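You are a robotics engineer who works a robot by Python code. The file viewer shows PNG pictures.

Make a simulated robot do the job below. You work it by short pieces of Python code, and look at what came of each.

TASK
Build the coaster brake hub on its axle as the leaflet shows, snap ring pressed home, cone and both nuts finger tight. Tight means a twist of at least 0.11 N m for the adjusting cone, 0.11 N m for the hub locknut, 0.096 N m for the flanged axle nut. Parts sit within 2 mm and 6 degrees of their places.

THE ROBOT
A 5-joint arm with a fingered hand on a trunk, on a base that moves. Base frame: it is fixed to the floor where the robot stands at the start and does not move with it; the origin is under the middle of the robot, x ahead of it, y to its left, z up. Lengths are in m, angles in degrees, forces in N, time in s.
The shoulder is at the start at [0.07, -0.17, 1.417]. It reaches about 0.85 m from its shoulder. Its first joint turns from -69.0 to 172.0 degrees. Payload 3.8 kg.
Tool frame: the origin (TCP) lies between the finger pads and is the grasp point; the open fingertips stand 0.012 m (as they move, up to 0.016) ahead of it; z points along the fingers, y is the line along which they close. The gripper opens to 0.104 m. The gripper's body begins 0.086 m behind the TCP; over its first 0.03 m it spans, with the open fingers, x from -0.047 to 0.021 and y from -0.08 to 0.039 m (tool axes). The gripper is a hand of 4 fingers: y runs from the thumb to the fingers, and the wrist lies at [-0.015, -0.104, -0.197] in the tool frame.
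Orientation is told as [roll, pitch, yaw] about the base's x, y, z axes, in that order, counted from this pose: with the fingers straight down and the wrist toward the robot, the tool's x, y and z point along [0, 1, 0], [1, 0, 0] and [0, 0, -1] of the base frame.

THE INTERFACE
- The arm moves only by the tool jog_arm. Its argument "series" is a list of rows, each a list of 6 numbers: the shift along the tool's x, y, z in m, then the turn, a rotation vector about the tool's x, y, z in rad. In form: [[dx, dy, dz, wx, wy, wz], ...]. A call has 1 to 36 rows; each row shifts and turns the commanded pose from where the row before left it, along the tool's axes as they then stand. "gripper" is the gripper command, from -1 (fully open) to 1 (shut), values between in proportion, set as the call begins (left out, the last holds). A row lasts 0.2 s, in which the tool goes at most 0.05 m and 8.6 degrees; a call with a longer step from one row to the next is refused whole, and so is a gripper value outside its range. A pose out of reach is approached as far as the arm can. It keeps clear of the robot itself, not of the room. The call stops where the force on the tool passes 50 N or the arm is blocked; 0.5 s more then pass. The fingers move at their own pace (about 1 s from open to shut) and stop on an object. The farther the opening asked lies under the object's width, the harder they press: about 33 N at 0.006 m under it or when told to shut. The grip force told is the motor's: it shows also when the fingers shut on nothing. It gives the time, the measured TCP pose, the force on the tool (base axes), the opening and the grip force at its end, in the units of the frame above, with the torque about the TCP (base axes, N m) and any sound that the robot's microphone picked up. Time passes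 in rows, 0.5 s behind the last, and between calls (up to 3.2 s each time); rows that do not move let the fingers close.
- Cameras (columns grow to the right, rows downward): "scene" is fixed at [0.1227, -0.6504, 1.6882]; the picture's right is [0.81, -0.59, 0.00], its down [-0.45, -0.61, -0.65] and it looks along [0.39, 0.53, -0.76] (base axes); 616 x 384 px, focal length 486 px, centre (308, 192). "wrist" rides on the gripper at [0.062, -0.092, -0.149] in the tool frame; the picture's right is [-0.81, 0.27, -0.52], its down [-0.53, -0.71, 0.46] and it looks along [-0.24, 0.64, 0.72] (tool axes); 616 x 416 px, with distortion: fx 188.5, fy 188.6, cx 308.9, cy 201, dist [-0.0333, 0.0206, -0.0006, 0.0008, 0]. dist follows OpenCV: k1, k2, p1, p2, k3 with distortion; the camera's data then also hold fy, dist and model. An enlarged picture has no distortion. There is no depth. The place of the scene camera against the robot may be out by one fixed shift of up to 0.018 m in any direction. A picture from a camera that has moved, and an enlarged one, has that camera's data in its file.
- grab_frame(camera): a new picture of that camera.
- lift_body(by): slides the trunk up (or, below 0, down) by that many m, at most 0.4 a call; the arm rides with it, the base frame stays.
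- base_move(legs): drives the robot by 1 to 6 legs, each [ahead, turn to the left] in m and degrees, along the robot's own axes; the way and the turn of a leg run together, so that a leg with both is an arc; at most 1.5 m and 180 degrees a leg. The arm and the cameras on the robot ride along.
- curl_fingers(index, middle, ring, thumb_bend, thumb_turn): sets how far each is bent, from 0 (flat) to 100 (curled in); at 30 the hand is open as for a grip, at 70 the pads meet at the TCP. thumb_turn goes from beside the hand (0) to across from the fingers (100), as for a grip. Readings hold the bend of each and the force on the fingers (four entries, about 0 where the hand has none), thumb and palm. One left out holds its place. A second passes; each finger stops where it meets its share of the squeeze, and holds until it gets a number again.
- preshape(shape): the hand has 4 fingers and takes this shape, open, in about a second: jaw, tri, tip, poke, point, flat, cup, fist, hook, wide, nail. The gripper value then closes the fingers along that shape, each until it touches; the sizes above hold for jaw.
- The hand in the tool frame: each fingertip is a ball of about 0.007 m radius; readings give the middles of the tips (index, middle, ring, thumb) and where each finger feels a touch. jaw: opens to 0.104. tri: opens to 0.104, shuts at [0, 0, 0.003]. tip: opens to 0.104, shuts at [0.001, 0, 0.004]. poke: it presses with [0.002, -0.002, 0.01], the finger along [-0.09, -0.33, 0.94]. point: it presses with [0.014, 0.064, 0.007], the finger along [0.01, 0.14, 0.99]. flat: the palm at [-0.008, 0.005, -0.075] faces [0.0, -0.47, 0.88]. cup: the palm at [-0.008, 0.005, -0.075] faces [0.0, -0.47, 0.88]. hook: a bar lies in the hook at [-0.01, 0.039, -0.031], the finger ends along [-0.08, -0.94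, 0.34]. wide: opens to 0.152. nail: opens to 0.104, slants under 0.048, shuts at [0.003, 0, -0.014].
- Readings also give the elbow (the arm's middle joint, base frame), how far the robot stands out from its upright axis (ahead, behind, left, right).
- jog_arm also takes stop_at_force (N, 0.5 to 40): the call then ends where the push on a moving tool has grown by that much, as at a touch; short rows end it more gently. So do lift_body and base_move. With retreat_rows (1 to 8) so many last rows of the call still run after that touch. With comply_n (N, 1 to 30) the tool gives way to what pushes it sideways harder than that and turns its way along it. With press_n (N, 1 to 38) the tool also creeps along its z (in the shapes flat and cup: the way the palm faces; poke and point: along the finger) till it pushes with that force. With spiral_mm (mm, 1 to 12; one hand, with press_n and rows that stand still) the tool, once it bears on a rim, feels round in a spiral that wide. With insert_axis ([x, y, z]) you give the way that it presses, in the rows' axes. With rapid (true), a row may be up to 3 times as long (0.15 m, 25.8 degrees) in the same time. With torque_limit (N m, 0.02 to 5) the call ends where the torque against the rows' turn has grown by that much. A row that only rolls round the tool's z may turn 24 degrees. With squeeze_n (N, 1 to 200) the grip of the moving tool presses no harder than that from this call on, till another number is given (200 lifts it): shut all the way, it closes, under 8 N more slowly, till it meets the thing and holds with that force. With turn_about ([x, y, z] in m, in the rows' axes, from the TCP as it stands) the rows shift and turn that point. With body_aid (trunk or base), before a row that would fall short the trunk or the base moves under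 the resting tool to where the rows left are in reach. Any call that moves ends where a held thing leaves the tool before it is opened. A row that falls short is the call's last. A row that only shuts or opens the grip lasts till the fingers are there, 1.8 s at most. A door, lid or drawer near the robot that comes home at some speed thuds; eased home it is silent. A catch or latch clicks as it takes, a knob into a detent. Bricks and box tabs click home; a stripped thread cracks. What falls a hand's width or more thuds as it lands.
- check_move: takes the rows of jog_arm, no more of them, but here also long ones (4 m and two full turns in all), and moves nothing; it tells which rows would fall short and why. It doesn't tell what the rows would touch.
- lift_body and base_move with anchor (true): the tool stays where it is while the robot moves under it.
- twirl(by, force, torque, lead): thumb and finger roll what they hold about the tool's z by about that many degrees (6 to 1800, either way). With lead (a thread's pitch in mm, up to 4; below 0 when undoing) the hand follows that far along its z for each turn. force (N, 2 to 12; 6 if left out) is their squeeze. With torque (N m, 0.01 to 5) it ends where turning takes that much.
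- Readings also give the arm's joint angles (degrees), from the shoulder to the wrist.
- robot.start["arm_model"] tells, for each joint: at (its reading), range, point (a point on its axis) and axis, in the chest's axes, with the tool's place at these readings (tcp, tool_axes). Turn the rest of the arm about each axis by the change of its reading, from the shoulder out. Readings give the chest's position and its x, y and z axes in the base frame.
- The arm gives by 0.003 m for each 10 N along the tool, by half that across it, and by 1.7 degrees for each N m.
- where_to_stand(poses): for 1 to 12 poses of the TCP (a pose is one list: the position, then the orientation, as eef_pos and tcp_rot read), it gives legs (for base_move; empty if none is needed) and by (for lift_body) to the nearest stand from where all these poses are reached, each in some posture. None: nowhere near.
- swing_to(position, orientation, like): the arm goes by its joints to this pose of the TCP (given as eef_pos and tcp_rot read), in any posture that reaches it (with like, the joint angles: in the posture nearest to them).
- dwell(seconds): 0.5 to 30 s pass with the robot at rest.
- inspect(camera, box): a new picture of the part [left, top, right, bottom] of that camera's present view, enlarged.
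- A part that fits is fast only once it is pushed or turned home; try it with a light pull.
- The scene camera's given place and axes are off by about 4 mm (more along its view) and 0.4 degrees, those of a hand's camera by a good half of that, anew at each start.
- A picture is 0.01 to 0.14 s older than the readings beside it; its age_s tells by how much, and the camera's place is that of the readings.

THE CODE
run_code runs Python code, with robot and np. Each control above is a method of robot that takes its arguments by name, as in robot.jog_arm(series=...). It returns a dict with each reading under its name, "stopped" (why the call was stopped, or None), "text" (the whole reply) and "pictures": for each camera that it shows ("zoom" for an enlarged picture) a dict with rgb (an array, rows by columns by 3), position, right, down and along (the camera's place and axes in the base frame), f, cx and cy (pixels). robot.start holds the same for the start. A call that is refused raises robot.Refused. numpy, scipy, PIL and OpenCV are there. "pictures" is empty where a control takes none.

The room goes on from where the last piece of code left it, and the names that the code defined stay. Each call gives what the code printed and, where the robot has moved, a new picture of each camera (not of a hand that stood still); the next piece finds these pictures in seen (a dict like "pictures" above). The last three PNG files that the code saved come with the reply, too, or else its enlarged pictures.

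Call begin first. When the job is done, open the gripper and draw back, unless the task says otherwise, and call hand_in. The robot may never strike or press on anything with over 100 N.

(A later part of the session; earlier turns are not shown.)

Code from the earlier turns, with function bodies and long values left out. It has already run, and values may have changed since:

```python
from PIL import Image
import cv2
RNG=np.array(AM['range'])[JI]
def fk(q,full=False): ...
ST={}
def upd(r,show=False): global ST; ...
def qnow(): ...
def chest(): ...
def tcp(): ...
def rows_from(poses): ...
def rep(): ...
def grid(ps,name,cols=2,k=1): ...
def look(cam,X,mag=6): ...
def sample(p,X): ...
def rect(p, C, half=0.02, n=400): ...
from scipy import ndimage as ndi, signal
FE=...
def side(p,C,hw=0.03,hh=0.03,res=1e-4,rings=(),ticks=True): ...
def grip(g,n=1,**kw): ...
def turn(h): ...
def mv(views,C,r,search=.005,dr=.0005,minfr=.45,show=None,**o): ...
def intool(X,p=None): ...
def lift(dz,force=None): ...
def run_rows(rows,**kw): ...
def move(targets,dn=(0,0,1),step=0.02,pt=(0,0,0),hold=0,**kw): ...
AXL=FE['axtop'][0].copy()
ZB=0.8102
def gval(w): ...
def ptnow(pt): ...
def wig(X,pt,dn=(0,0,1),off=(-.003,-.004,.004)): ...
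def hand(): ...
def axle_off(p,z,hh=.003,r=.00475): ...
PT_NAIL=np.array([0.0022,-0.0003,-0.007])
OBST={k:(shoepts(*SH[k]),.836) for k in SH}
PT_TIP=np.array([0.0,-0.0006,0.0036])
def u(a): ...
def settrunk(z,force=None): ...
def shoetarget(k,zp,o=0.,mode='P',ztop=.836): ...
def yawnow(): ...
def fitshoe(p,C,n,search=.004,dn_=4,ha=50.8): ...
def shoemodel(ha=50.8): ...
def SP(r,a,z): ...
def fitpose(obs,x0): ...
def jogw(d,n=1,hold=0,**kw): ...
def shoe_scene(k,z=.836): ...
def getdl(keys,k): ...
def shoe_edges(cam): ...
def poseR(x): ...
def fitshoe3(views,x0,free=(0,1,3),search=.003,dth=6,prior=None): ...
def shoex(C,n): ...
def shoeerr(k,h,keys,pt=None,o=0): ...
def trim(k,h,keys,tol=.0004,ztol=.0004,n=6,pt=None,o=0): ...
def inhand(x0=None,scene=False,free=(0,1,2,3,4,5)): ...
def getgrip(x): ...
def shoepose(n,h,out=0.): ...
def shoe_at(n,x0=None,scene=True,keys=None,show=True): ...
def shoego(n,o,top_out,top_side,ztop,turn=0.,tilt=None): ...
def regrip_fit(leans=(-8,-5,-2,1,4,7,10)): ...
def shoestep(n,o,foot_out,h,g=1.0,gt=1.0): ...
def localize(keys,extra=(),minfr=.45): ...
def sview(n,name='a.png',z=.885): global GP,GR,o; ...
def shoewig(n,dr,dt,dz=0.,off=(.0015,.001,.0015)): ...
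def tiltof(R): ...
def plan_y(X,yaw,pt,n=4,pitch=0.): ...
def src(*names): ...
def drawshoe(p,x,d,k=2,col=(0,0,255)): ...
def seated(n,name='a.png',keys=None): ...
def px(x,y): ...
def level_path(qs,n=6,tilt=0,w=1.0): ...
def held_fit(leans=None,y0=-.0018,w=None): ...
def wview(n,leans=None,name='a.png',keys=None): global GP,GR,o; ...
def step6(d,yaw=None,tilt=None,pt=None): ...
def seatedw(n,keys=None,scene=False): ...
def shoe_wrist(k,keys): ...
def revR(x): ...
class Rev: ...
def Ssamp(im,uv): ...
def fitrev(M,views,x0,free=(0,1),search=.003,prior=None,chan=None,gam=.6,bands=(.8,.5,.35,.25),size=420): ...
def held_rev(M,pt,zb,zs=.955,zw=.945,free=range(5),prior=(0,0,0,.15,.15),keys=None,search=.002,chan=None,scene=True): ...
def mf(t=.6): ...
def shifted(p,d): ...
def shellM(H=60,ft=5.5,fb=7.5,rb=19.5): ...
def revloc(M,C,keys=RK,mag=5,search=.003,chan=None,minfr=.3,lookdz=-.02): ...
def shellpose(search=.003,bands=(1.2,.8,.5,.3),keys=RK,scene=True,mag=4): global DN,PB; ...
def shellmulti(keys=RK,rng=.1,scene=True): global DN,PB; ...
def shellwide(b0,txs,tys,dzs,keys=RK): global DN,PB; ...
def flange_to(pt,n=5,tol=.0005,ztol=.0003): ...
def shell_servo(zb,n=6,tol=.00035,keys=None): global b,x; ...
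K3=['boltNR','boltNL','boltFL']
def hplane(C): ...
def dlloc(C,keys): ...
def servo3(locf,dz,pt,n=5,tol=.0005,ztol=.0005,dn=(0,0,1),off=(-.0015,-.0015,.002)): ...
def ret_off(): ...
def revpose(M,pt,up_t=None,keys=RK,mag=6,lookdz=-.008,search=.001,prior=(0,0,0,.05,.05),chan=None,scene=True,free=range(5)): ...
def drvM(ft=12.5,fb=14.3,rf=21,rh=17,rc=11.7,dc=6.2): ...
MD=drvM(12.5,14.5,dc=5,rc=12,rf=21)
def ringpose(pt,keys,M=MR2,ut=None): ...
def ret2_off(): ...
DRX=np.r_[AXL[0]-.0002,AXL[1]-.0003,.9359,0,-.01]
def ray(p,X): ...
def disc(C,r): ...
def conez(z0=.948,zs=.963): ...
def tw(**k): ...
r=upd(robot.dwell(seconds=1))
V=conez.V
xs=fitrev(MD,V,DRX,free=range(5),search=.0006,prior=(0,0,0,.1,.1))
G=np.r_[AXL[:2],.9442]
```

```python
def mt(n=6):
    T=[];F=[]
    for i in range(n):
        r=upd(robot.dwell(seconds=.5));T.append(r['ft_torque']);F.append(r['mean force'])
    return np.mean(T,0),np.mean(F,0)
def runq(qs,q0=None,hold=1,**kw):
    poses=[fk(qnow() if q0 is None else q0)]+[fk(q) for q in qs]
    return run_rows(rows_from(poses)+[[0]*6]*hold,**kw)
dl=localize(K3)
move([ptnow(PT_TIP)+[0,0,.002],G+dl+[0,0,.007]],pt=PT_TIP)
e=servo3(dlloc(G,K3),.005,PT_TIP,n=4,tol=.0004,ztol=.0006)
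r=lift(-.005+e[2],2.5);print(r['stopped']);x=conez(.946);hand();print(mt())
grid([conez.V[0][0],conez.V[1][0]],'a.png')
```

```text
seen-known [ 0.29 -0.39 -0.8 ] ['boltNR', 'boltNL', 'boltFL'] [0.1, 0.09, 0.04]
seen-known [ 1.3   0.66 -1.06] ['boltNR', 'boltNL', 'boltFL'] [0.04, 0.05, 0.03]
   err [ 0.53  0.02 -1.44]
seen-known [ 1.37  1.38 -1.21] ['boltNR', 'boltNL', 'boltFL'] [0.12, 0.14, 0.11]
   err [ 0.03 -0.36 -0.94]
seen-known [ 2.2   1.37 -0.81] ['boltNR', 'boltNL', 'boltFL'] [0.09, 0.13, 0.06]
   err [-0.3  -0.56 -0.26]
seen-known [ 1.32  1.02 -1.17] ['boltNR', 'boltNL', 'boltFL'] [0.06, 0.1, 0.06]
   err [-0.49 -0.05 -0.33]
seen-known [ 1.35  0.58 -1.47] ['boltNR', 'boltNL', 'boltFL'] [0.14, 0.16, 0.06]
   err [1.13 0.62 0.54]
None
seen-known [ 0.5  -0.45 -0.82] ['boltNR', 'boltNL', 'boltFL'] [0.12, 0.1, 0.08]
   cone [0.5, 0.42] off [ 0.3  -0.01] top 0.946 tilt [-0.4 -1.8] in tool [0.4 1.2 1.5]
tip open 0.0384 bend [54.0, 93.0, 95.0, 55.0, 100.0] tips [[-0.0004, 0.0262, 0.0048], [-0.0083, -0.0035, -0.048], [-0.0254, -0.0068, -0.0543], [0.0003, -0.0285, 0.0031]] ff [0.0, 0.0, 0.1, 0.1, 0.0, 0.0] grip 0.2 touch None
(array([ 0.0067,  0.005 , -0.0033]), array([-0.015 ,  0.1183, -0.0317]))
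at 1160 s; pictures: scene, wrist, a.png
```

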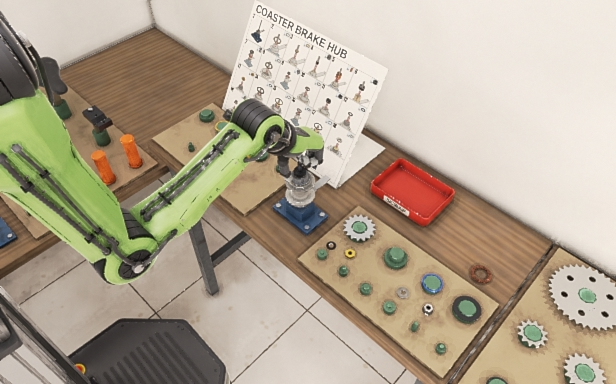

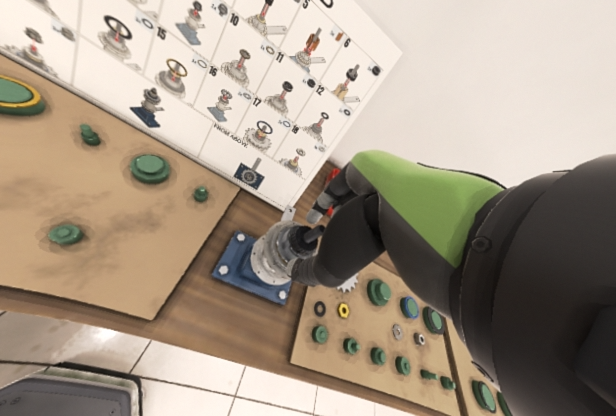

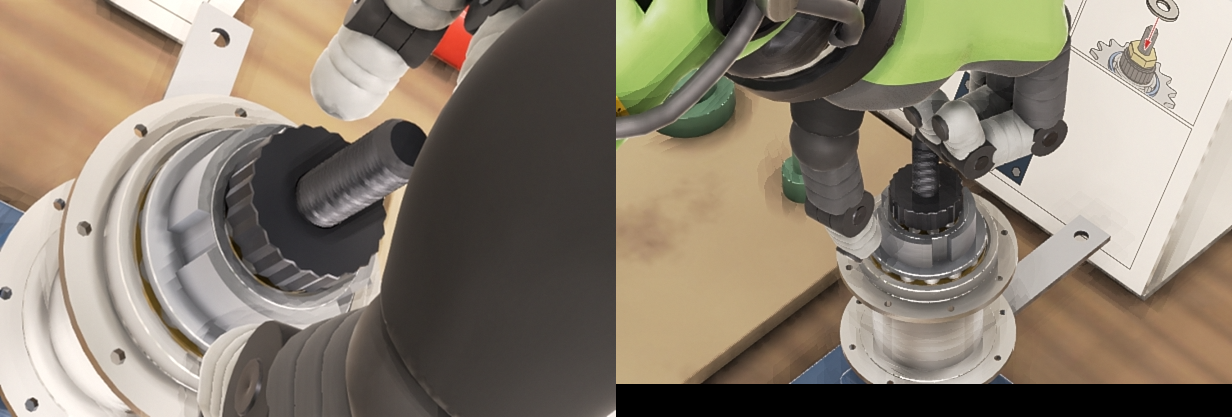

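```python
def knurl(ztop=.946,a0=185,a1=300):
    s=look('scene',np.r_[AXL[:2],ztop-.004]);th=np.radians(np.arange(a0,a1,.25));zz=ztop-np.linspace(.002,.007,12)
    X=np.stack([AXL[0]+.0002+.0123*np.cos(th)[None]+0*zz[:,None],AXL[1]-.0001+.0123*np.sin(th)[None]+0*zz[:,None],zz[:,None]+0*th[None]],-1)
    return np.degrees(th),sample(s,X)
def kphase(N=24):
    th,im=knurl();p=np.log(im.mean((0,2))+5);p-=ndi.gaussian_filter1d(p,40);w=np.hanning(len(p))*(th>215);c=(p*w*np.exp(-1j*N*np.radians(th))).sum()
    kphase.im=im;return round(float(-np.degrees(np.angle(c))/N),1),round(float(abs(c)/w.sum()),3)
print([(N,kphase(N)[1]) for N in (18,20,22,24,26,28,30,32)])
r=grip(1,4,squeeze_n=16);hand();T0,F0=mt(6);print('T',T0.round(3),'F',F0.round(2),kphase());ims=[kphase.im]
X0=ptnow(PT_TIP);y0=yawnow();q_=qnow();qs=plan_y(X0,y0-24,PT_TIP,n=8)
for i,q in enumerate(qs):
    r=runq([q],q0=q_,hold=1);q_=q;T,F=mt(4);print(i,'yaw',round(yawnow(),1),'T',T.round(3),'F',F.round(2),'knurl',kphase(),'tips',np.round(np.array(ST['fingertips'])[[0,3]]*1e3,1).tolist(),ST['finger forces']);ims.append(kphase.im)
    if T[2]>.15 or np.linalg.norm(F)>12 or r['stopped']: break
Image.fromarray(cv2.resize(np.clip(np.vstack(ims)*2.5,0,255).astype(np.uint8),None,fx=2,fy=4)).save('a.png')
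```

```text
[(18, 0.031), (20, 0.036), (22, 0.025), (24, 0.006), (26, 0.015), (28, 0.018), (30, 0.012), (32, 0.005)]
tip open 0.02 bend [62.0, 100.0, 100.0, 62.0, 100.0] tips [[-0.0002, 0.0166, 0.0035], [-0.0073, -0.0043, -0.0562], [-0.0246, -0.0066, -0.0644], [0.0012, -0.0172, 0.0024]] ff [16.2, 0.0, 0.0, 0.0, 13.3, 0.0] grip 15.7 touch [[0.0, 0.014, 0.0045], None, None, [-0.0005, -0.0124, 0.003]]
T [-0.002 -0.022  0.002] F [ 2.98  1.16 -0.03] (-3.0, 0.007)
  end q [  0.4   2.6 107.7 -67.8  31.4] tilt 17.2
0 yaw 4.5 T [ 0.    -0.005  0.012] F [ 1.63  1.68 -0.1 ] knurl (-2.6, 0.007) tips [[-0.2, 16.6, 3.5], [-0.8, -17.7, 3.5]] [15.3, 0.1, 0.1, 0.1, 13.8, 0.0]
1 yaw 1.6 T [0.    0.002 0.045] F [ 1.    1.92 -0.12] knurl (-3.0, 0.005) tips [[-0.2, 16.6, 3.5], [-0.8, -16.8, 2.8]] [15.1, 0.0, 0.0, 0.1, 14.2, 0.0]
2 yaw -1.5 T [-0.002 -0.032  0.085] F [1.55 0.85 0.02] knurl (-3.0, 0.009) tips [[-0.2, 16.6, 3.5], [-0.5, -16.7, 2.8]] [16.2, 0.0, 0.0, 0.0, 14.3, 0.0]
3 yaw -4.4 T [-0.002 -0.04   0.135] F [ 1.81 -0.34  0.04] knurl (-5.1, 0.005) tips [[0.2, 17.4, 4.9], [-0.5, -16.7, 2.8]] [16.1, 0.0, 0.0, 0.0, 14.5, 0.0]
4 yaw -7.5 T [-0.002 -0.032  0.16 ] F [ 1.56  0.12 -0.05] knurl (-5.6, 0.007) tips [[0.2, 17.4, 4.9], [-0.5, -16.7, 2.8]] [16.6, 0.0, 0.0, 0.1, 15.1, 0.0]
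at 1179 s; pictures: scene, wrist, a.png
```

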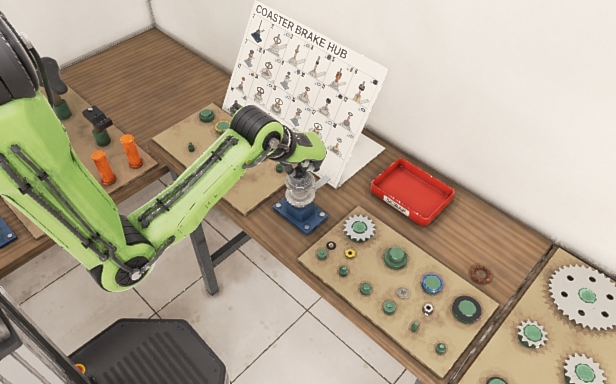

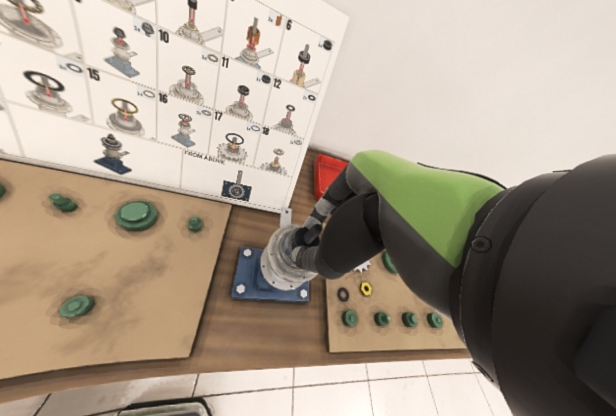

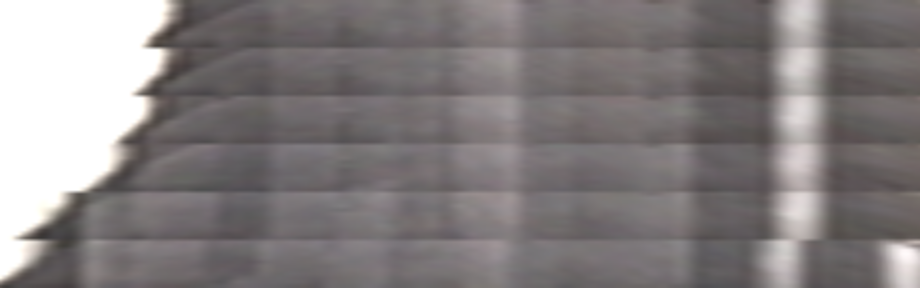

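```python
T,F=mt(6);print('hold',T.round(3));kphase();ims=[ims[-2],kphase.im]
q=qs[5];r=runq([q],q0=q_,hold=1);q_=q;T,F=mt(8);print('yaw',round(yawnow(),1),'T',T.round(3),'F',F.round(2),kphase(),r['text'][-100:]);ims.append(kphase.im);hand()
Image.fromarray(cv2.resize(np.clip(np.vstack(ims)*2.5,0,255).astype(np.uint8),None,fx=2,fy=6)).save('a.png')
grid([look('wrist',G,6),look('scene',G,6)],'b.png')
```

```text
hold [-0.005 -0.043  0.13 ]
yaw -10.7 T [ 0.004  0.051 -0.021] F [1.82 5.22 0.06] (6.6, 0.007) 19, 1.41]
chest axes: [[0.9909, 0.1347, -0.0006], [-0.1347, 0.9909, -0.0007], [0.0005, 0.0008, 1.0]]
tip open 0.019 bend [62.0, 100.0, 100.0, 62.0, 100.0] tips [[0.0003, 0.0163, 0.0042], [-0.0078, -0.002, -0.0593], [-0.0258, -0.0045, -0.0654], [0.0033, -0.0169, 0.0019]] ff [15.3, 0.0, 0.1, 0.0, 15.3, 0.0] grip 15.6 touch [[0.0007, 0.0116, 0.0036], None, None, [0.0027, -0.0123, 0.0029]]
at 1187 s; pictures: scene, wrist, a.png, b.png
```

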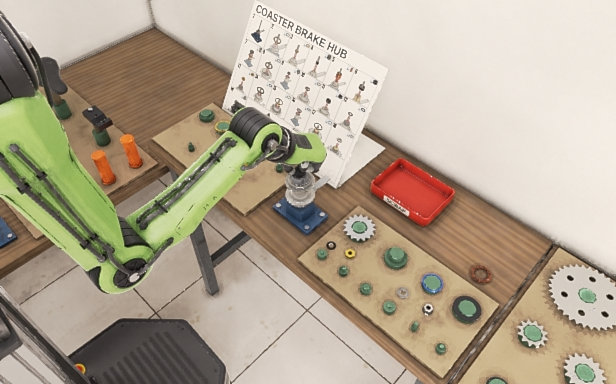

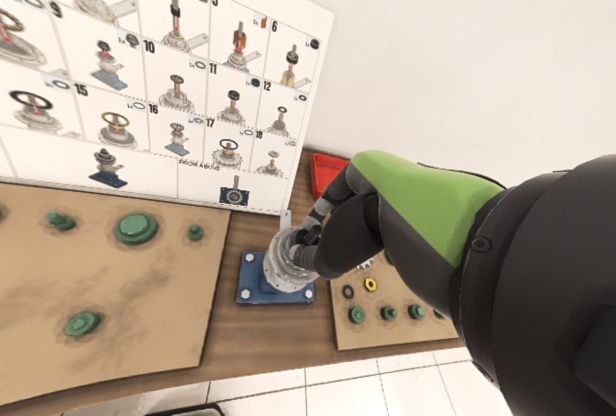

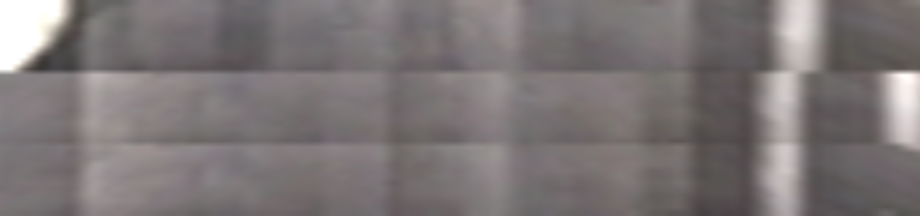

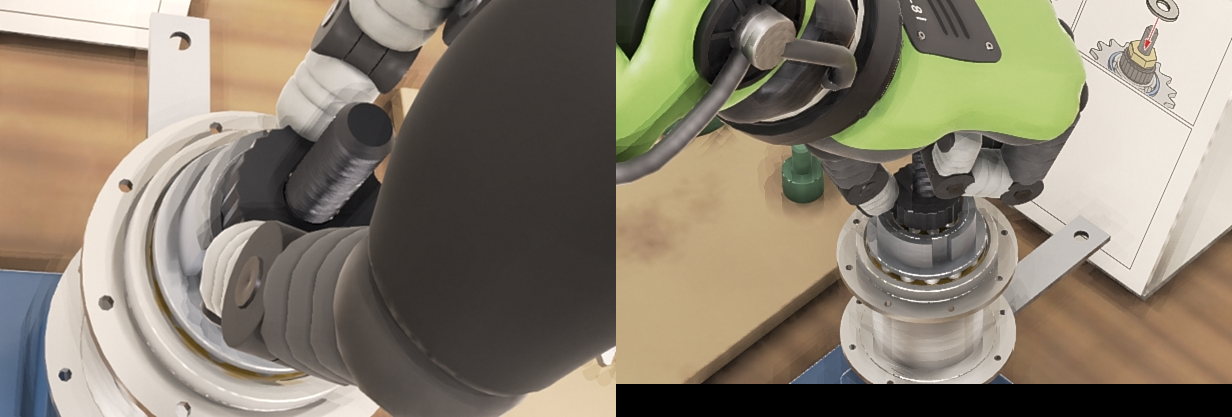

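```python
def untwist(yaw,G,w=.036):
    grip(gval(w),2);X=ptnow(PT_TIP);runq(plan_y(X+[0,0,.002],yaw,PT_TIP,n=4))
def twist(sq,Tgoal,dy=24,n=8,ph=None):
    r=grip(1,4,squeeze_n=sq);hand();T0,F0=mt(4);print('T',T0.round(3),'F',F0.round(2));ims=[]
    if ph: ims.append(ph())
    X0=ptnow(PT_TIP);y0=yawnow();q_=qnow();qs=plan_y(X0,y0-dy,PT_TIP,n=n);Tm=0
    for i,q in enumerate(qs):
        r=runq([q],q0=q_,hold=1);q_=q;T,F=mt(4 if Tm<.08 else 6);Tm=max(Tm,T[2])
        print(i,'yaw',round(yawnow(),1),'T',T.round(3),'F',F.round(2),'tips',np.round(np.array(ST['fingertips'])[[0,3]]*1e3,1).tolist(),ST['finger forces'],r.get('sound',''))
        if ph: ims.append(ph())
        if T[2]>Tgoal or np.linalg.norm(F)>12 or r['stopped'] or T[2]<Tm-.07: break
    return ims
def kp():
    kphase();return kphase.im
untwist(7.4,G)
PTW=np.array([0,0,.0036])
e=servo3(dlloc(G,K3),.003,PTW,n=4,tol=.0005,ztol=.0008)
r=lift(-.003+e[2],2.5);print(r['stopped']);x=conez(.946)
ims=twist(24,.17,ph=kp)
Image.fromarray(cv2.resize(np.clip(np.vstack(ims)*2.5,0,255).astype(np.uint8),None,fx=2,fy=4)).save('a.png')
```

```text
end q [  4.6   0.4 106.2 -73.8   0.4] tilt -0.2
seen-known [-0.7  -0.17 -1.  ] ['boltNR', 'boltNL', 'boltFL'] [0.08, 0.09, 0.02]
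   err [-0.37  0.86  0.39]
seen-known [-0.2  -0.28 -0.12] ['boltNR', 'boltNL', 'boltFL'] [0.09, 0.09, 0.06]
   err [0.27 0.43 0.79]
seen-known [-0.63  0.48 -0.85] ['boltNR', 'boltNL', 'boltFL'] [0.15, 0.1, 0.08]
   err [-0.19  0.26  0.13]
None
seen-known [ 0.31  0.18 -0.04] ['boltNR', 'boltNL', 'boltFL'] [0.08, 0.1, 0.06]
   cone [0.48, 0.42] off [ 0.06 -0.08] top 0.9463 tilt [-0.2 -1.8] in tool [-0.2 -0.5  2. ]
tip open 0.0193 bend [63.0, 100.0, 100.0, 62.0, 100.0] tips [[-0.0003, 0.0168, 0.004], [-0.0092, -0.0041, -0.0577], [-0.0248, -0.0061, -0.0636], [-0.0003, -0.0169, 0.0028]] ff [22.1, 0.1, 0.0, 0.0, 20.9, 0.0] grip 23.6 touch [[-0.0011, 0.0136, 0.0042], None, None, [-0.0013, -0.0117, 0.0029]]
T [ 0.015 -0.008  0.02 ] F [0.52 2.61 0.  ]
  end q [  0.4   2.4 107.7 -67.7  31.6] tilt 17.6
0 yaw 4.1 T [ 0.008 -0.018  0.07 ] F [-0.12  3.4   0.16] tips [[-0.3, 16.8, 4.0], [-2.2, -17.8, 3.0]] [22.9, 0.1, 0.0, 0.0, 22.2, 0.1] 
1 yaw 1.3 T [ 0.025 -0.028  0.122] F [0.58 3.42 0.03] tips [[-0.3, 16.8, 4.0], [-0.3, -17.4, 3.3]] [24.0, 0.0, 0.0, 0.1, 21.6, 0.1] 
2 yaw -1.7 T [-0.007 -0.037  0.125] F [ 1.63 -0.01  0.58] tips [[-0.3, 16.8, 4.0], [-0.3, -17.4, 3.3]] [23.7, 0.1, 0.0, 0.0, 21.9, 0.0] 
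3 yaw -4.8 T [-0.005 -0.043  0.158] F [ 2.07 -0.47  0.55] tips [[0.1, 16.9, 3.6], [0.4, -16.4, 2.2]] [23.3, 0.0, 0.0, 0.1, 21.2, 0.1] 
STOPPED: stopped in row 2: the held thing left the tool; the commanded pose is now the measured one
4 yaw -7.9 T [-0.048 -0.115 -0.018] F [7.51 8.48 3.9 ] tips [[1.2, 5.3, 2.4], [9.6, 4.1, -4.2]] [0.0, 0.0, 0.0, 0.0, 4.8, 0.0]
at 1213 s; pictures: scene, wrist, a.png
```

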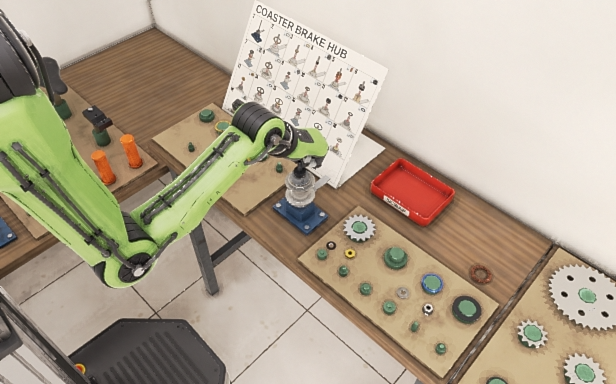

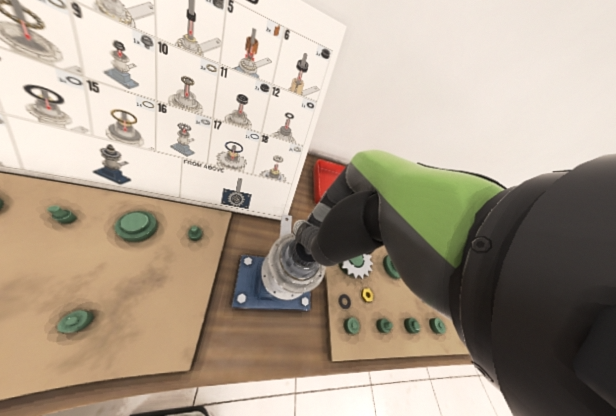

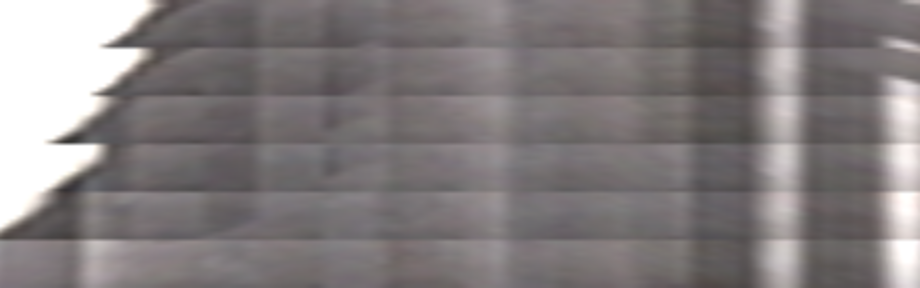

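```python
hand();rep();print(mf())
dl=localize(K3);print('axle in tool',(intool(np.r_[AXL[:2],.946]+dl)*1e3).round(1),(intool(AXL+dl)*1e3).round(1))
grid([look('wrist',G+[0,0,.01],5),look('scene',G+[0,0,.01],6)],'a.png')
```

```text
tip open 0.0089 bend [71.0, 100.0, 100.0, 72.0, 97.0] tips [[0.0012, 0.0053, 0.0024], [-0.0086, -0.0026, -0.0584], [-0.0246, -0.0042, -0.0655], [0.0096, 0.0041, -0.0042]] ff [0.0, 0.0, 0.0, 0.0, 4.8, 0.0] grip 23.7 touch [None, None, None, [0.0018, -0.0079, -0.0179]]
t 1212.8 tcp [ 0.5303 -0.0873  0.9507] [10.6 -0.6 -7.9] eef [ 0.5303 -0.0879  0.9506] q [  3.4   1.6 106.4 -70.9  19.7] F [7.45, 8.02, 3.88] open 0.0089 grip 23.7 
[7.8  7.81 3.81]
seen-known [ 0.87 -0.32 -1.03] ['boltNR', 'boltNL', 'boltFL'] [0.11, 0.13, 0.12]
axle in tool [-5.8 -7.7  4.6] [ -1.1  -7.4 -20.2]
at 1216 s; pictures: scene, wrist, a.png
```

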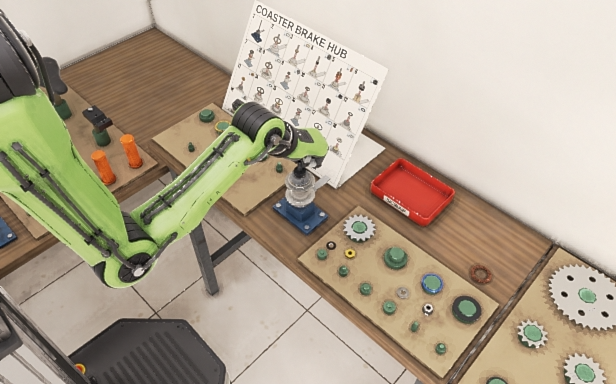

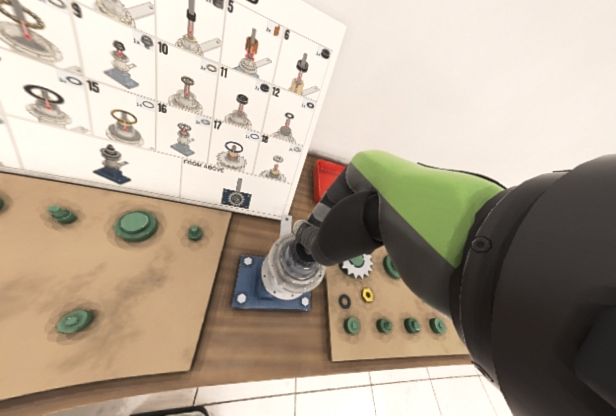

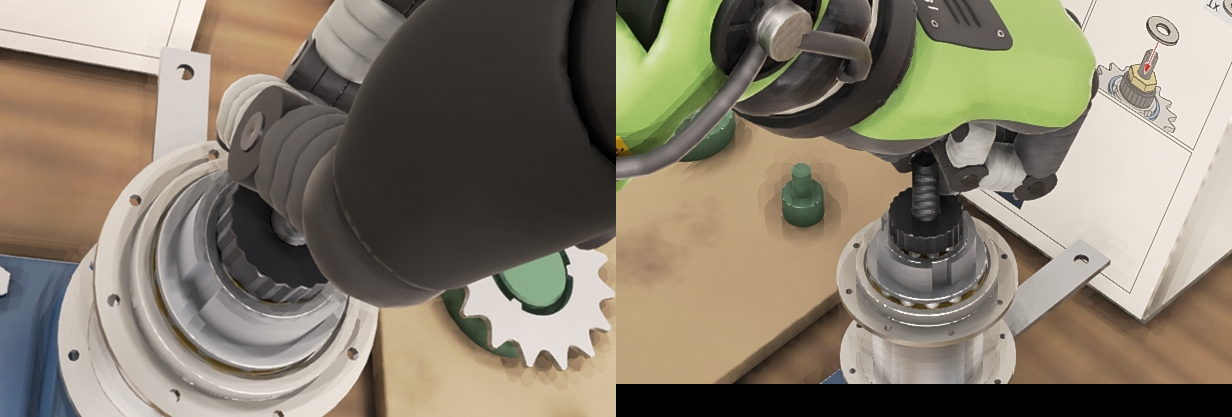

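```python
X=ptnow(PT_TIP);r=move([X+[.002,.004,.004],X+[.002,.007,.012]],dn=None,pt=PT_TIP,hold=1);rep();hand()
r=lift(.025);r=grip(gval(.04),2,squeeze_n=8);rep();hand()
r=move([np.r_[AXL[:2],1.0]],pt=PT_TIP,hold=1);x=conez(.946)
V=conez.V;xs=fitrev(MD,V,DRX,free=range(5),search=.0006,prior=(0,0,0,.1,.1));print('driver',fitrev.fr,xs[:3]-[AXL[0],AXL[1],0],np.degrees(xs[3:]))
print(axle_off(V[1][0],.962),axle_off(shifted(V[0][0],V[0][1]),.96))
grid([V[0][0],V[1][0]],'a.png')
```

```text
t 1218.8 tcp [ 0.5263 -0.0826  0.9601] [10.6 -0.2 -6.9] eef [ 0.5283 -0.0815  0.9598] q [  3.9   0.8 107.8 -73.2  18.5] F [-0.3, 0.4, -0.2] open 0.0002 grip 18.4 
tip open 0.0002 bend [68.0, 93.0, 95.0, 70.0, 100.0] tips [[0.0013, 0.0063, 0.0053], [-0.0089, -0.0038, -0.0473], [-0.0251, -0.0062, -0.0555], [0.0017, -0.0061, 0.0032]] ff [0.1, 0.1, 0.0, 0.0, 0.1, 0.0] grip 18.4 touch None
t 1221.2 tcp [ 0.5269 -0.0818  0.9851] [10.6 -0.2 -6.9] eef [ 0.5275 -0.0827  0.9851] q [  4.1   0.8 108.1 -73.7  18.5] F [-0.13, -0.02, -0.05] open 0.0397 grip 0.1 
tip open 0.0397 bend [54.0, 93.0, 95.0, 55.0, 100.0] tips [[0.0005, 0.0271, 0.0028], [-0.0074, -0.0054, -0.0477], [-0.0243, -0.0069, -0.0565], [0.0, -0.0285, 0.0032]] ff [0.0, 0.1, 0.0, 0.0, 0.0, 0.0] grip 0.1 touch None
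seen-known [-0.76 -0.   -1.32] ['boltNR', 'boltNL', 'boltFL'] [0.21, 0.14, 0.1]
   cone [0.47, 0.44] off [-0.04  0.26] top 0.9458 tilt [0.9 2.2] in tool [ 0.5 -0.5 59.4]
driver [0.46, 0.38] [-0.0002 -0.0005  0.9361] [ 0.6922 -0.833 ]
(np.float64(2.5000000000000282e-05), 0.0092) (np.float64(0.004975000000000001), 0.0097)
at 1223 s; pictures: scene, wrist, a.png
```

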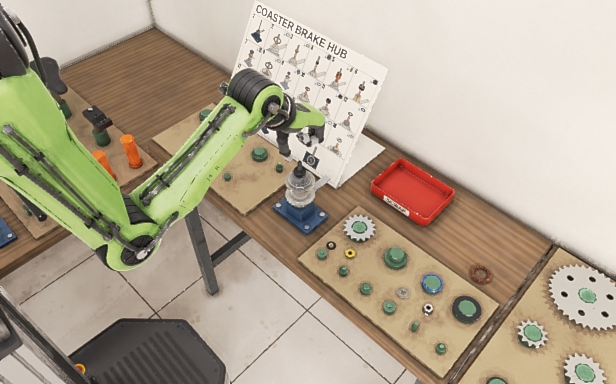

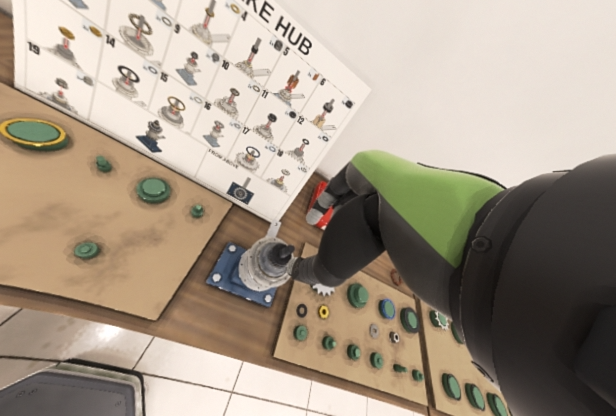

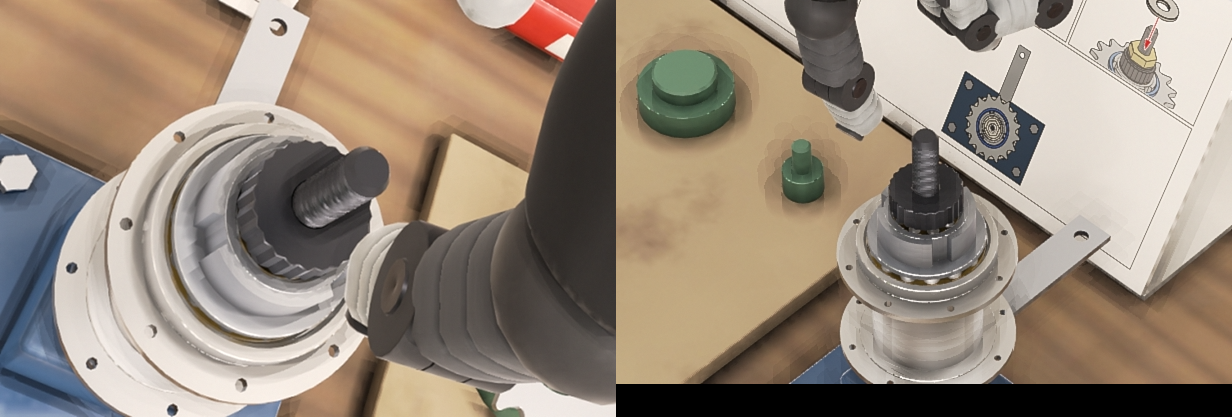

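```python
KW=FE['kwasher'][0].copy()
del FE['cone']
upd(robot.preshape(shape='nail'));grip(gval(.032),2);hand()
move([np.r_[AXL[:2],1.01]],pt=PT_NAIL)
turn(hplane(KW));move([np.r_[KW[:2],1.0]],pt=PT_NAIL,hold=1);rep()
dl=localize(['locknut','kwasher','boltNR','boltR'])
C=np.array([.53,-.22,.8222]);w=look('wrist',C,4);s=look('scene',C,5)
grid([rect(shifted(w,dl),C,.07,700),rect(s,C,.07,700)],'a.png')
t,R=tcp();s2=look('scene',t+[0,0,.02],5);grid([side(s2,t+[0,0,.02],.06,.04,1.5e-4)],'b.png')
```

```text
nail open 0.0331 bend [70.0, 93.0, 95.0, 50.0, 100.0] tips [[0.0008, 0.0232, -0.0139], [-0.0085, -0.0034, -0.0466], [-0.0246, -0.0068, -0.0561], [0.0016, -0.0237, -0.0152]] ff [0.1, 0.0, 0.0, 0.1, 0.1, 0.1] grip 0.0 touch None
chest [-0.0008 -0.0021  1.4326] heading -5.68 [0.0015, -0.0029, -5.6]
t 1228.6 tcp [ 0.5202 -0.2109  0.992 ] [ 0.1  0.1 -6.1] eef [ 0.5206 -0.2103  0.9927] q [ 10.8   0.2 102.6 -76.5   0.5] F [0.8, 0.4, 0.1] open 0.033 grip 0.0 
seen-known [ 0.3   0.32 -1.01] ['locknut', 'kwasher', 'boltNR', 'boltR'] [0.05, 0.06, 0.17, 0.05]
at 1229 s; pictures: scene, wrist, a.png, b.png
```

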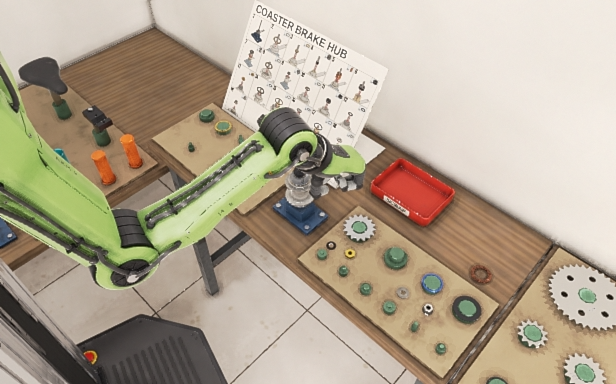

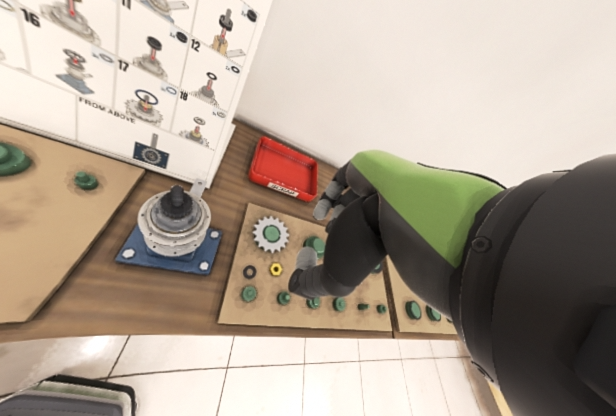

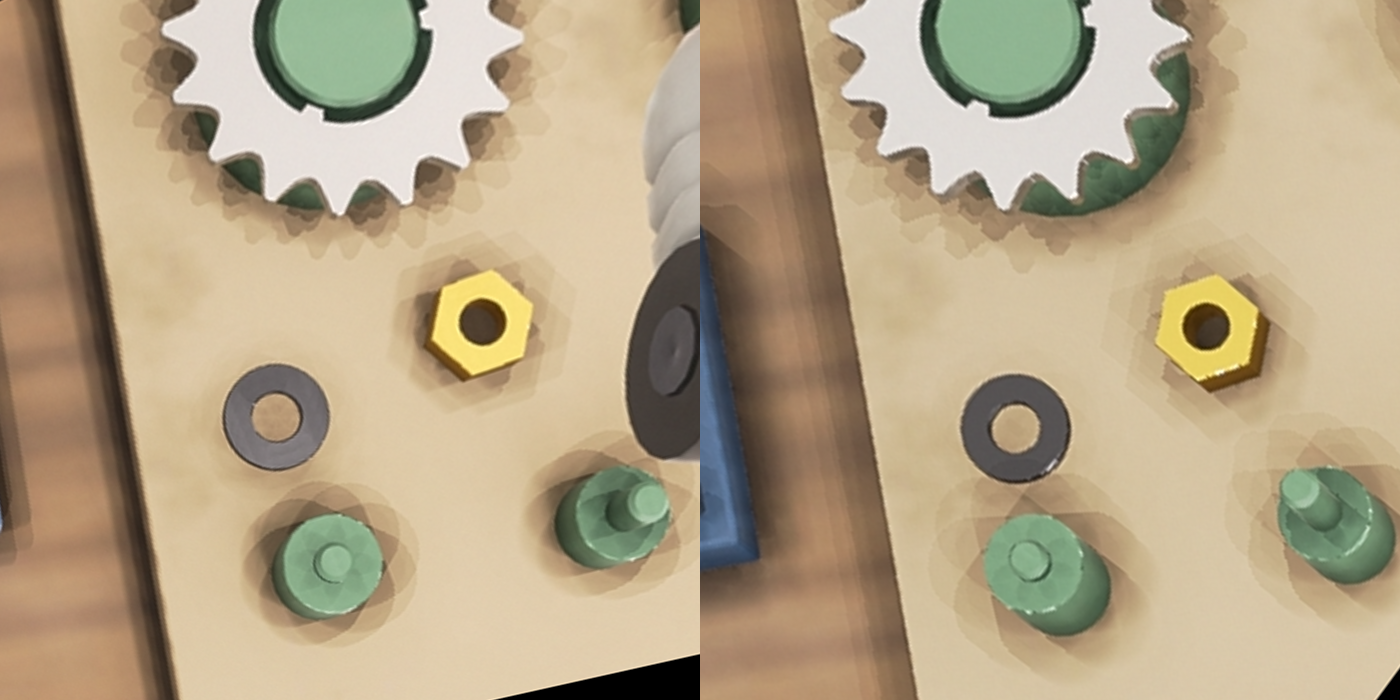

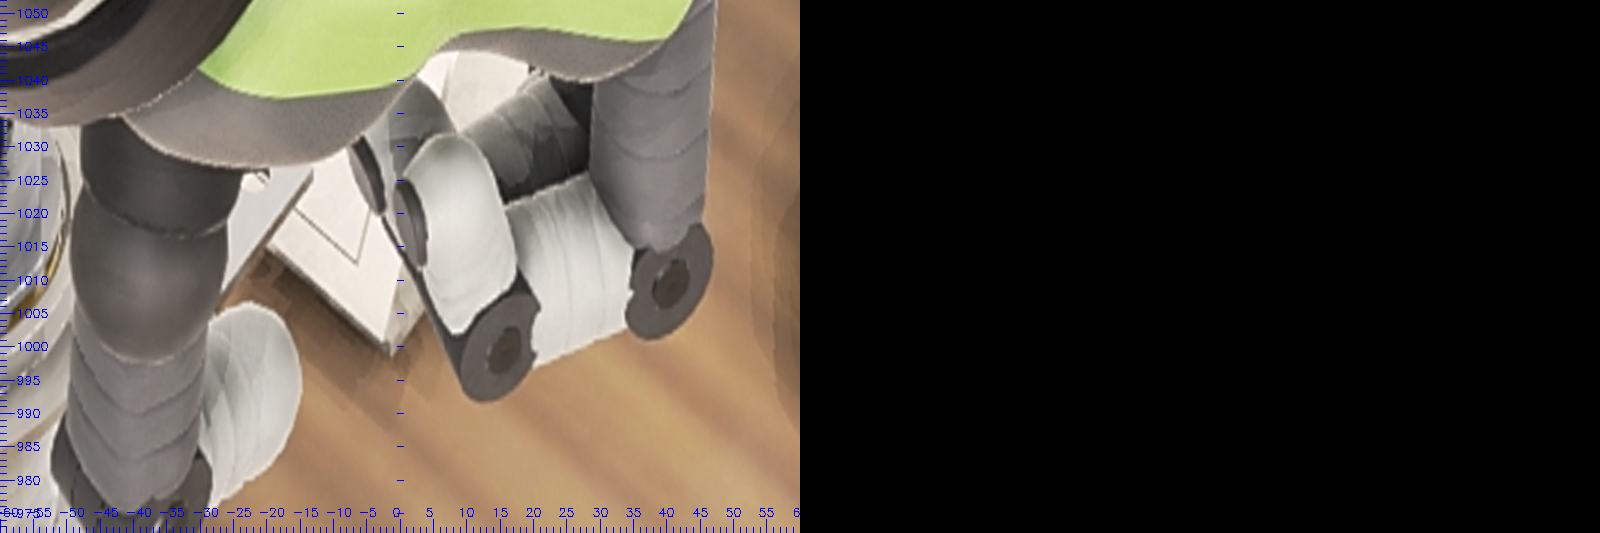

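```python
OBST.update(pegA=(disc([.4874,-.2166],.0098),.8222),pinA=(disc([.4874,-.2166],.0037),.827),pegB=(disc([.4975,-.2735],.0092),.8222),pinB=(disc([.4975,-.2735],.004),.831),sprk=(disc([.5925,-.218],.036),.826),lnut=(disc([.5375,-.2485],.0104),.8161))
upd(robot.preshape(shape='poke'));hand()
PK=np.array(ST['fingertips'][0]);print(PK)
settrunk(1.38,5);move([KW+[0,0,.06]],pt=PK,hold=1);rep()
dl=localize(['locknut','kwasher','boltNR','boltR'])
grid([look('wrist',KW+[0,0,.03],3),look('scene',KW+[0,0,.04],5)],'a.png')
```

```text
poke open 0.0 bend [69.0, 90.0, 91.0, 100.0, 93.0] tips [[0.0022, 0.0044, 0.0038], [-0.009, -0.0026, -0.0422], [-0.0251, -0.0073, -0.0495], [0.0114, -0.0001, -0.037]] ff [0.1, 0.0, 0.0, 0.0, 0.1, 0.1] grip 0.2 touch None
[0.0022 0.0044 0.0038]
t 1235.1 tcp [ 0.5153 -0.2087  0.8741] [ 0.1  0.1 -5.6] eef [ 0.5168 -0.2091  0.8731] q [  7.8  -0.1  92.4 -63.3   0. ] F [-0.5, 0.0, -0.1] open 0.0 grip 0.1 
seen-known [-0.05  0.3  -0.07] ['kwasher', 'boltNR', 'boltR'] [0.11, 0.12, 0.09]
at 1235 s; pictures: scene, wrist, a.png
```

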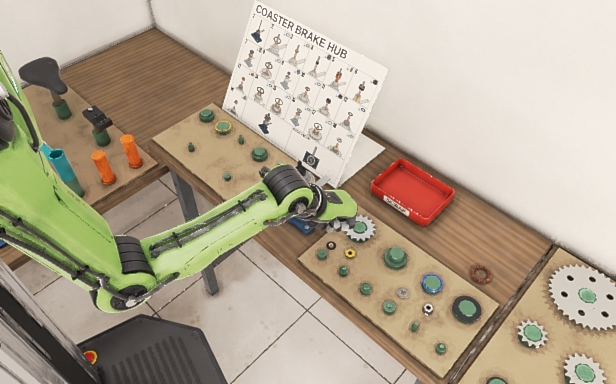

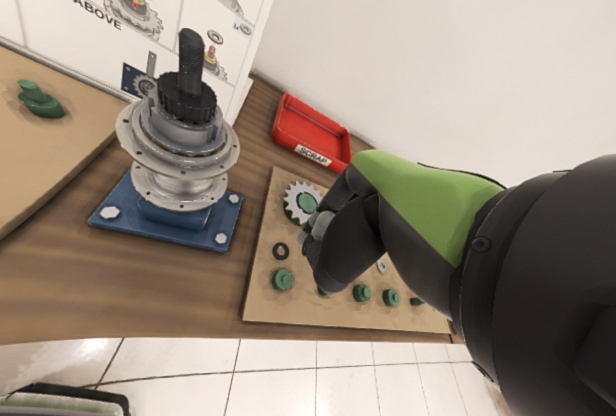

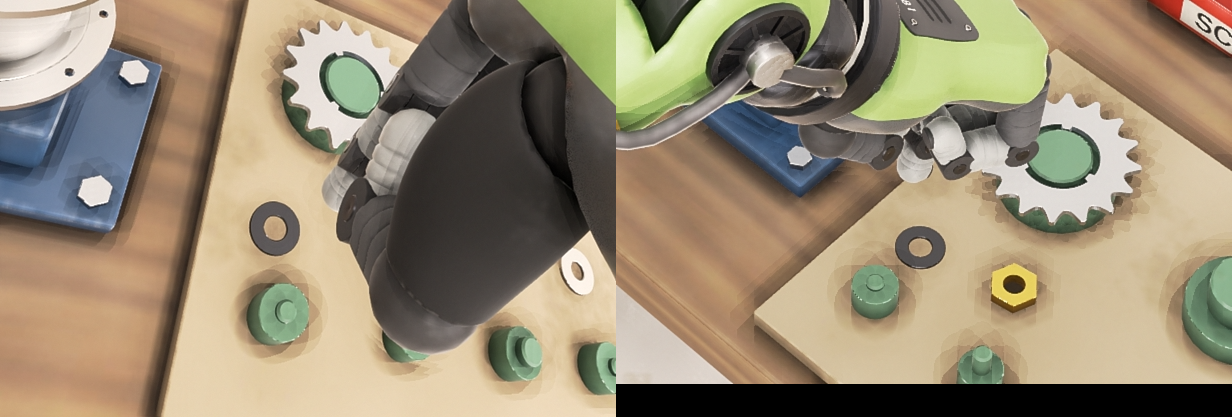

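```python
RK3=['boltNR','boltR','boltF','swasher','fnut']
T_=np.r_[KW[:2],ZB+.0076]
wig(T_+dl+[0,0,.012],PK)
e=servo3(dlloc(T_,['boltNR','boltR','kwasher']),.012,PK,n=2,tol=.001,ztol=.001)
F0=mf();r=lift(-.016,2.5);print(r['stopped'],mf()-F0,ptnow(PK));hand()
grid([look('wrist',KW,5),look('scene',KW,6)],'a.png')
```

```text
seen-known [-0.06 -0.35  0.35] ['boltNR', 'boltR', 'kwasher'] [0.22, 0.03, 0.21]
   err [-0.   0.2 -0.1]
the force on the tool changed by as much as was asked; the commanded pose is now the measured one [-0.24 -0.05  1.15] [ 0.5187 -0.2064  0.8168]
poke open 0.0 bend [70.0, 93.0, 95.0, 100.0, 100.0] tips [[0.0029, 0.0022, 0.0036], [-0.0086, -0.0033, -0.0473], [-0.0256, -0.0065, -0.0548], [0.0059, -0.0033, -0.0407]] ff [1.7, 0.0, 0.0, 0.0, 0.1, 0.0] grip 0.0 touch [[0.0049, 0.0034, 0.0111], None, None, None]
at 1239 s; pictures: scene, wrist, a.png
```

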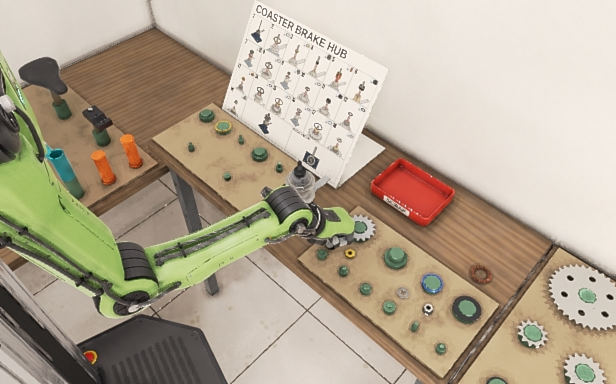

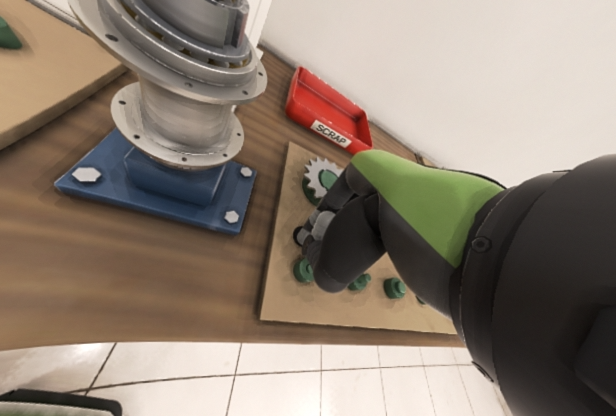

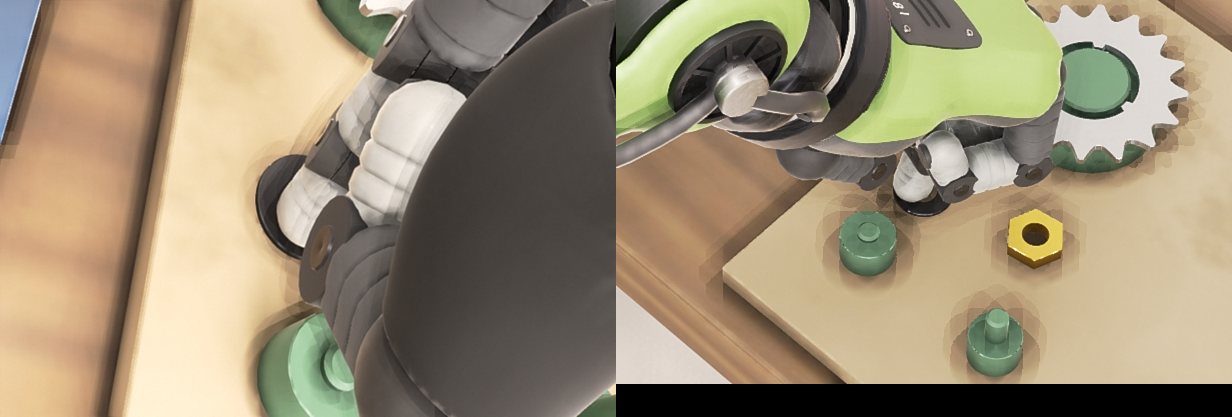

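```python
X=ptnow(PK);r=move([X+[-.0174,.0134,0]],pt=PK,step=.002,press_n=2);print(r['ft_force'],ptnow(PK)-X);hand()
r=lift(.05)
dl=localize(['locknut','boltNR','boltR'])
w=look('wrist',[.505,-.197,.811],5);s=look('scene',[.505,-.197,.811],6)
C,r0,e,info=mv([shifted(w,dl),s],[.504,-.196,.811],.011,search=.008,dr=.0003,minfr=.3,pol=1);print(C,r0,e,info)
grid([w,s],'a.png')
```

```text
[0.1, -0.8, 3.1] [-0.0171  0.0131 -0.0005]
poke open 0.0 bend [71.0, 93.0, 95.0, 100.0, 100.0] tips [[0.0013, -0.0005, 0.0031], [-0.0086, -0.0033, -0.0473], [-0.0256, -0.0065, -0.0548], [0.0059, -0.0033, -0.0407]] ff [2.8, 0.0, 0.0, 0.0, 0.0, 0.0] grip 0.0 touch [[0.0049, 0.0034, 0.0101], None, None, None]
seen-known [ 1.69  1.61 -0.44] ['boltNR', 'boltR'] [0.11, 0.08]
[ 0.5002 -0.1947  0.8112] 0.011141761575939615 [0.11 0.11] [np.float64(1.0), np.float64(0.79)]
at 1243 s; pictures: scene, wrist, a.png
```

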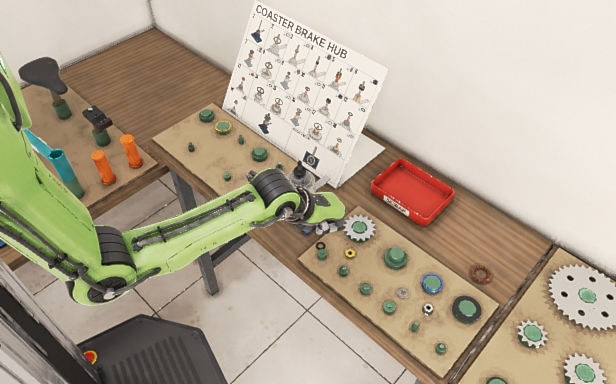

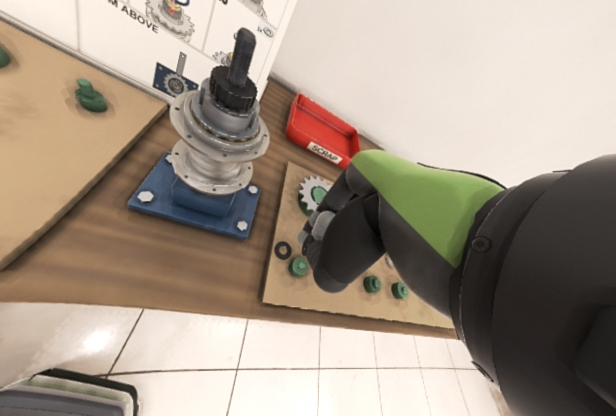

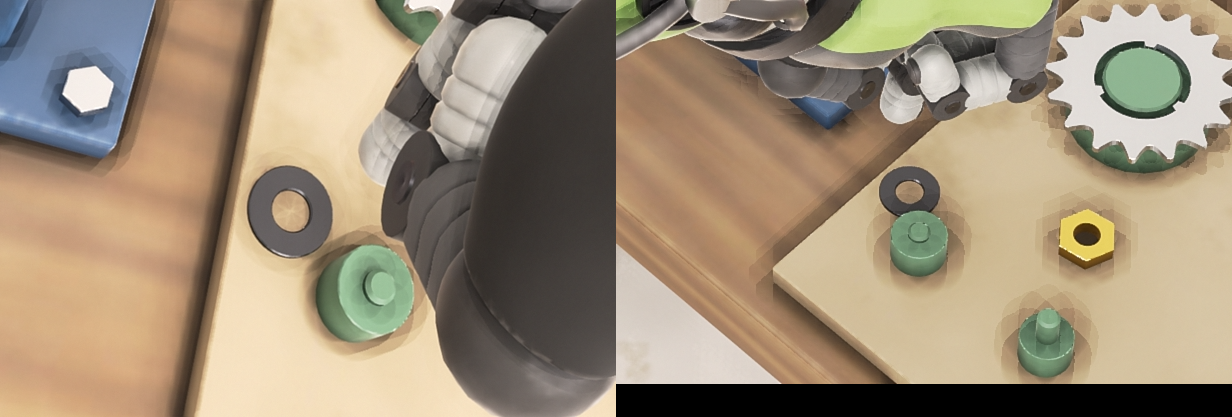

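```python
KW=np.array([.5002,-.1947,.811]);FE['kwasher']=(KW.copy(),.011,{'pol':1})
r=lift(.015);upd(robot.preshape(shape='nail'));grip(gval(.032),2,squeeze_n=5);hand()
T_=np.r_[KW[:2],ZB]
wig(T_+dl+[0,0,.03],PT_NAIL)
e=servo3(dlloc(T_,['boltNR','boltR','kwasher','boltNL']),.02,PT_NAIL,n=4,tol=.0005,ztol=.001)
grid([look('wrist',KW+[0,0,.01],3),look('scene',KW+[0,0,.01],6)],'a.png');rep()
```

```text
nail open 0.0328 bend [70.0, 93.0, 95.0, 50.0, 100.0] tips [[0.002, 0.0233, -0.0144], [-0.0086, -0.0033, -0.0473], [-0.0245, -0.0079, -0.0552], [0.0017, -0.0241, -0.0148]] ff [0.0, 0.0, 0.0, 0.0, 0.0, 0.1] grip 0.1 touch None
seen-known [ 0.21  1.26 -0.57] ['boltNR', 'boltR', 'kwasher', 'boltNL'] [0.13, 0.15, 0.14, 0.08]
   err [ -1.67  -0.99 -10.73]
seen-known [ 0.01  1.47 -0.85] ['boltNR', 'boltR', 'kwasher', 'boltNL'] [0.16, 0.12, 0.13, 0.12]
   err [-0.22 -0.16 -0.51]
t 1248.9 tcp [ 0.5006 -0.1953  0.8228] [ 0.1 -0.1 -4.2] eef [ 0.5007 -0.1961  0.824 ] q [  6.7  -1.1  73.4 -43.   -1.7] F [0.4, -0.1, -0.3] open 0.0327 grip 0.0
at 1249 s; pictures: scene, wrist, a.png
```

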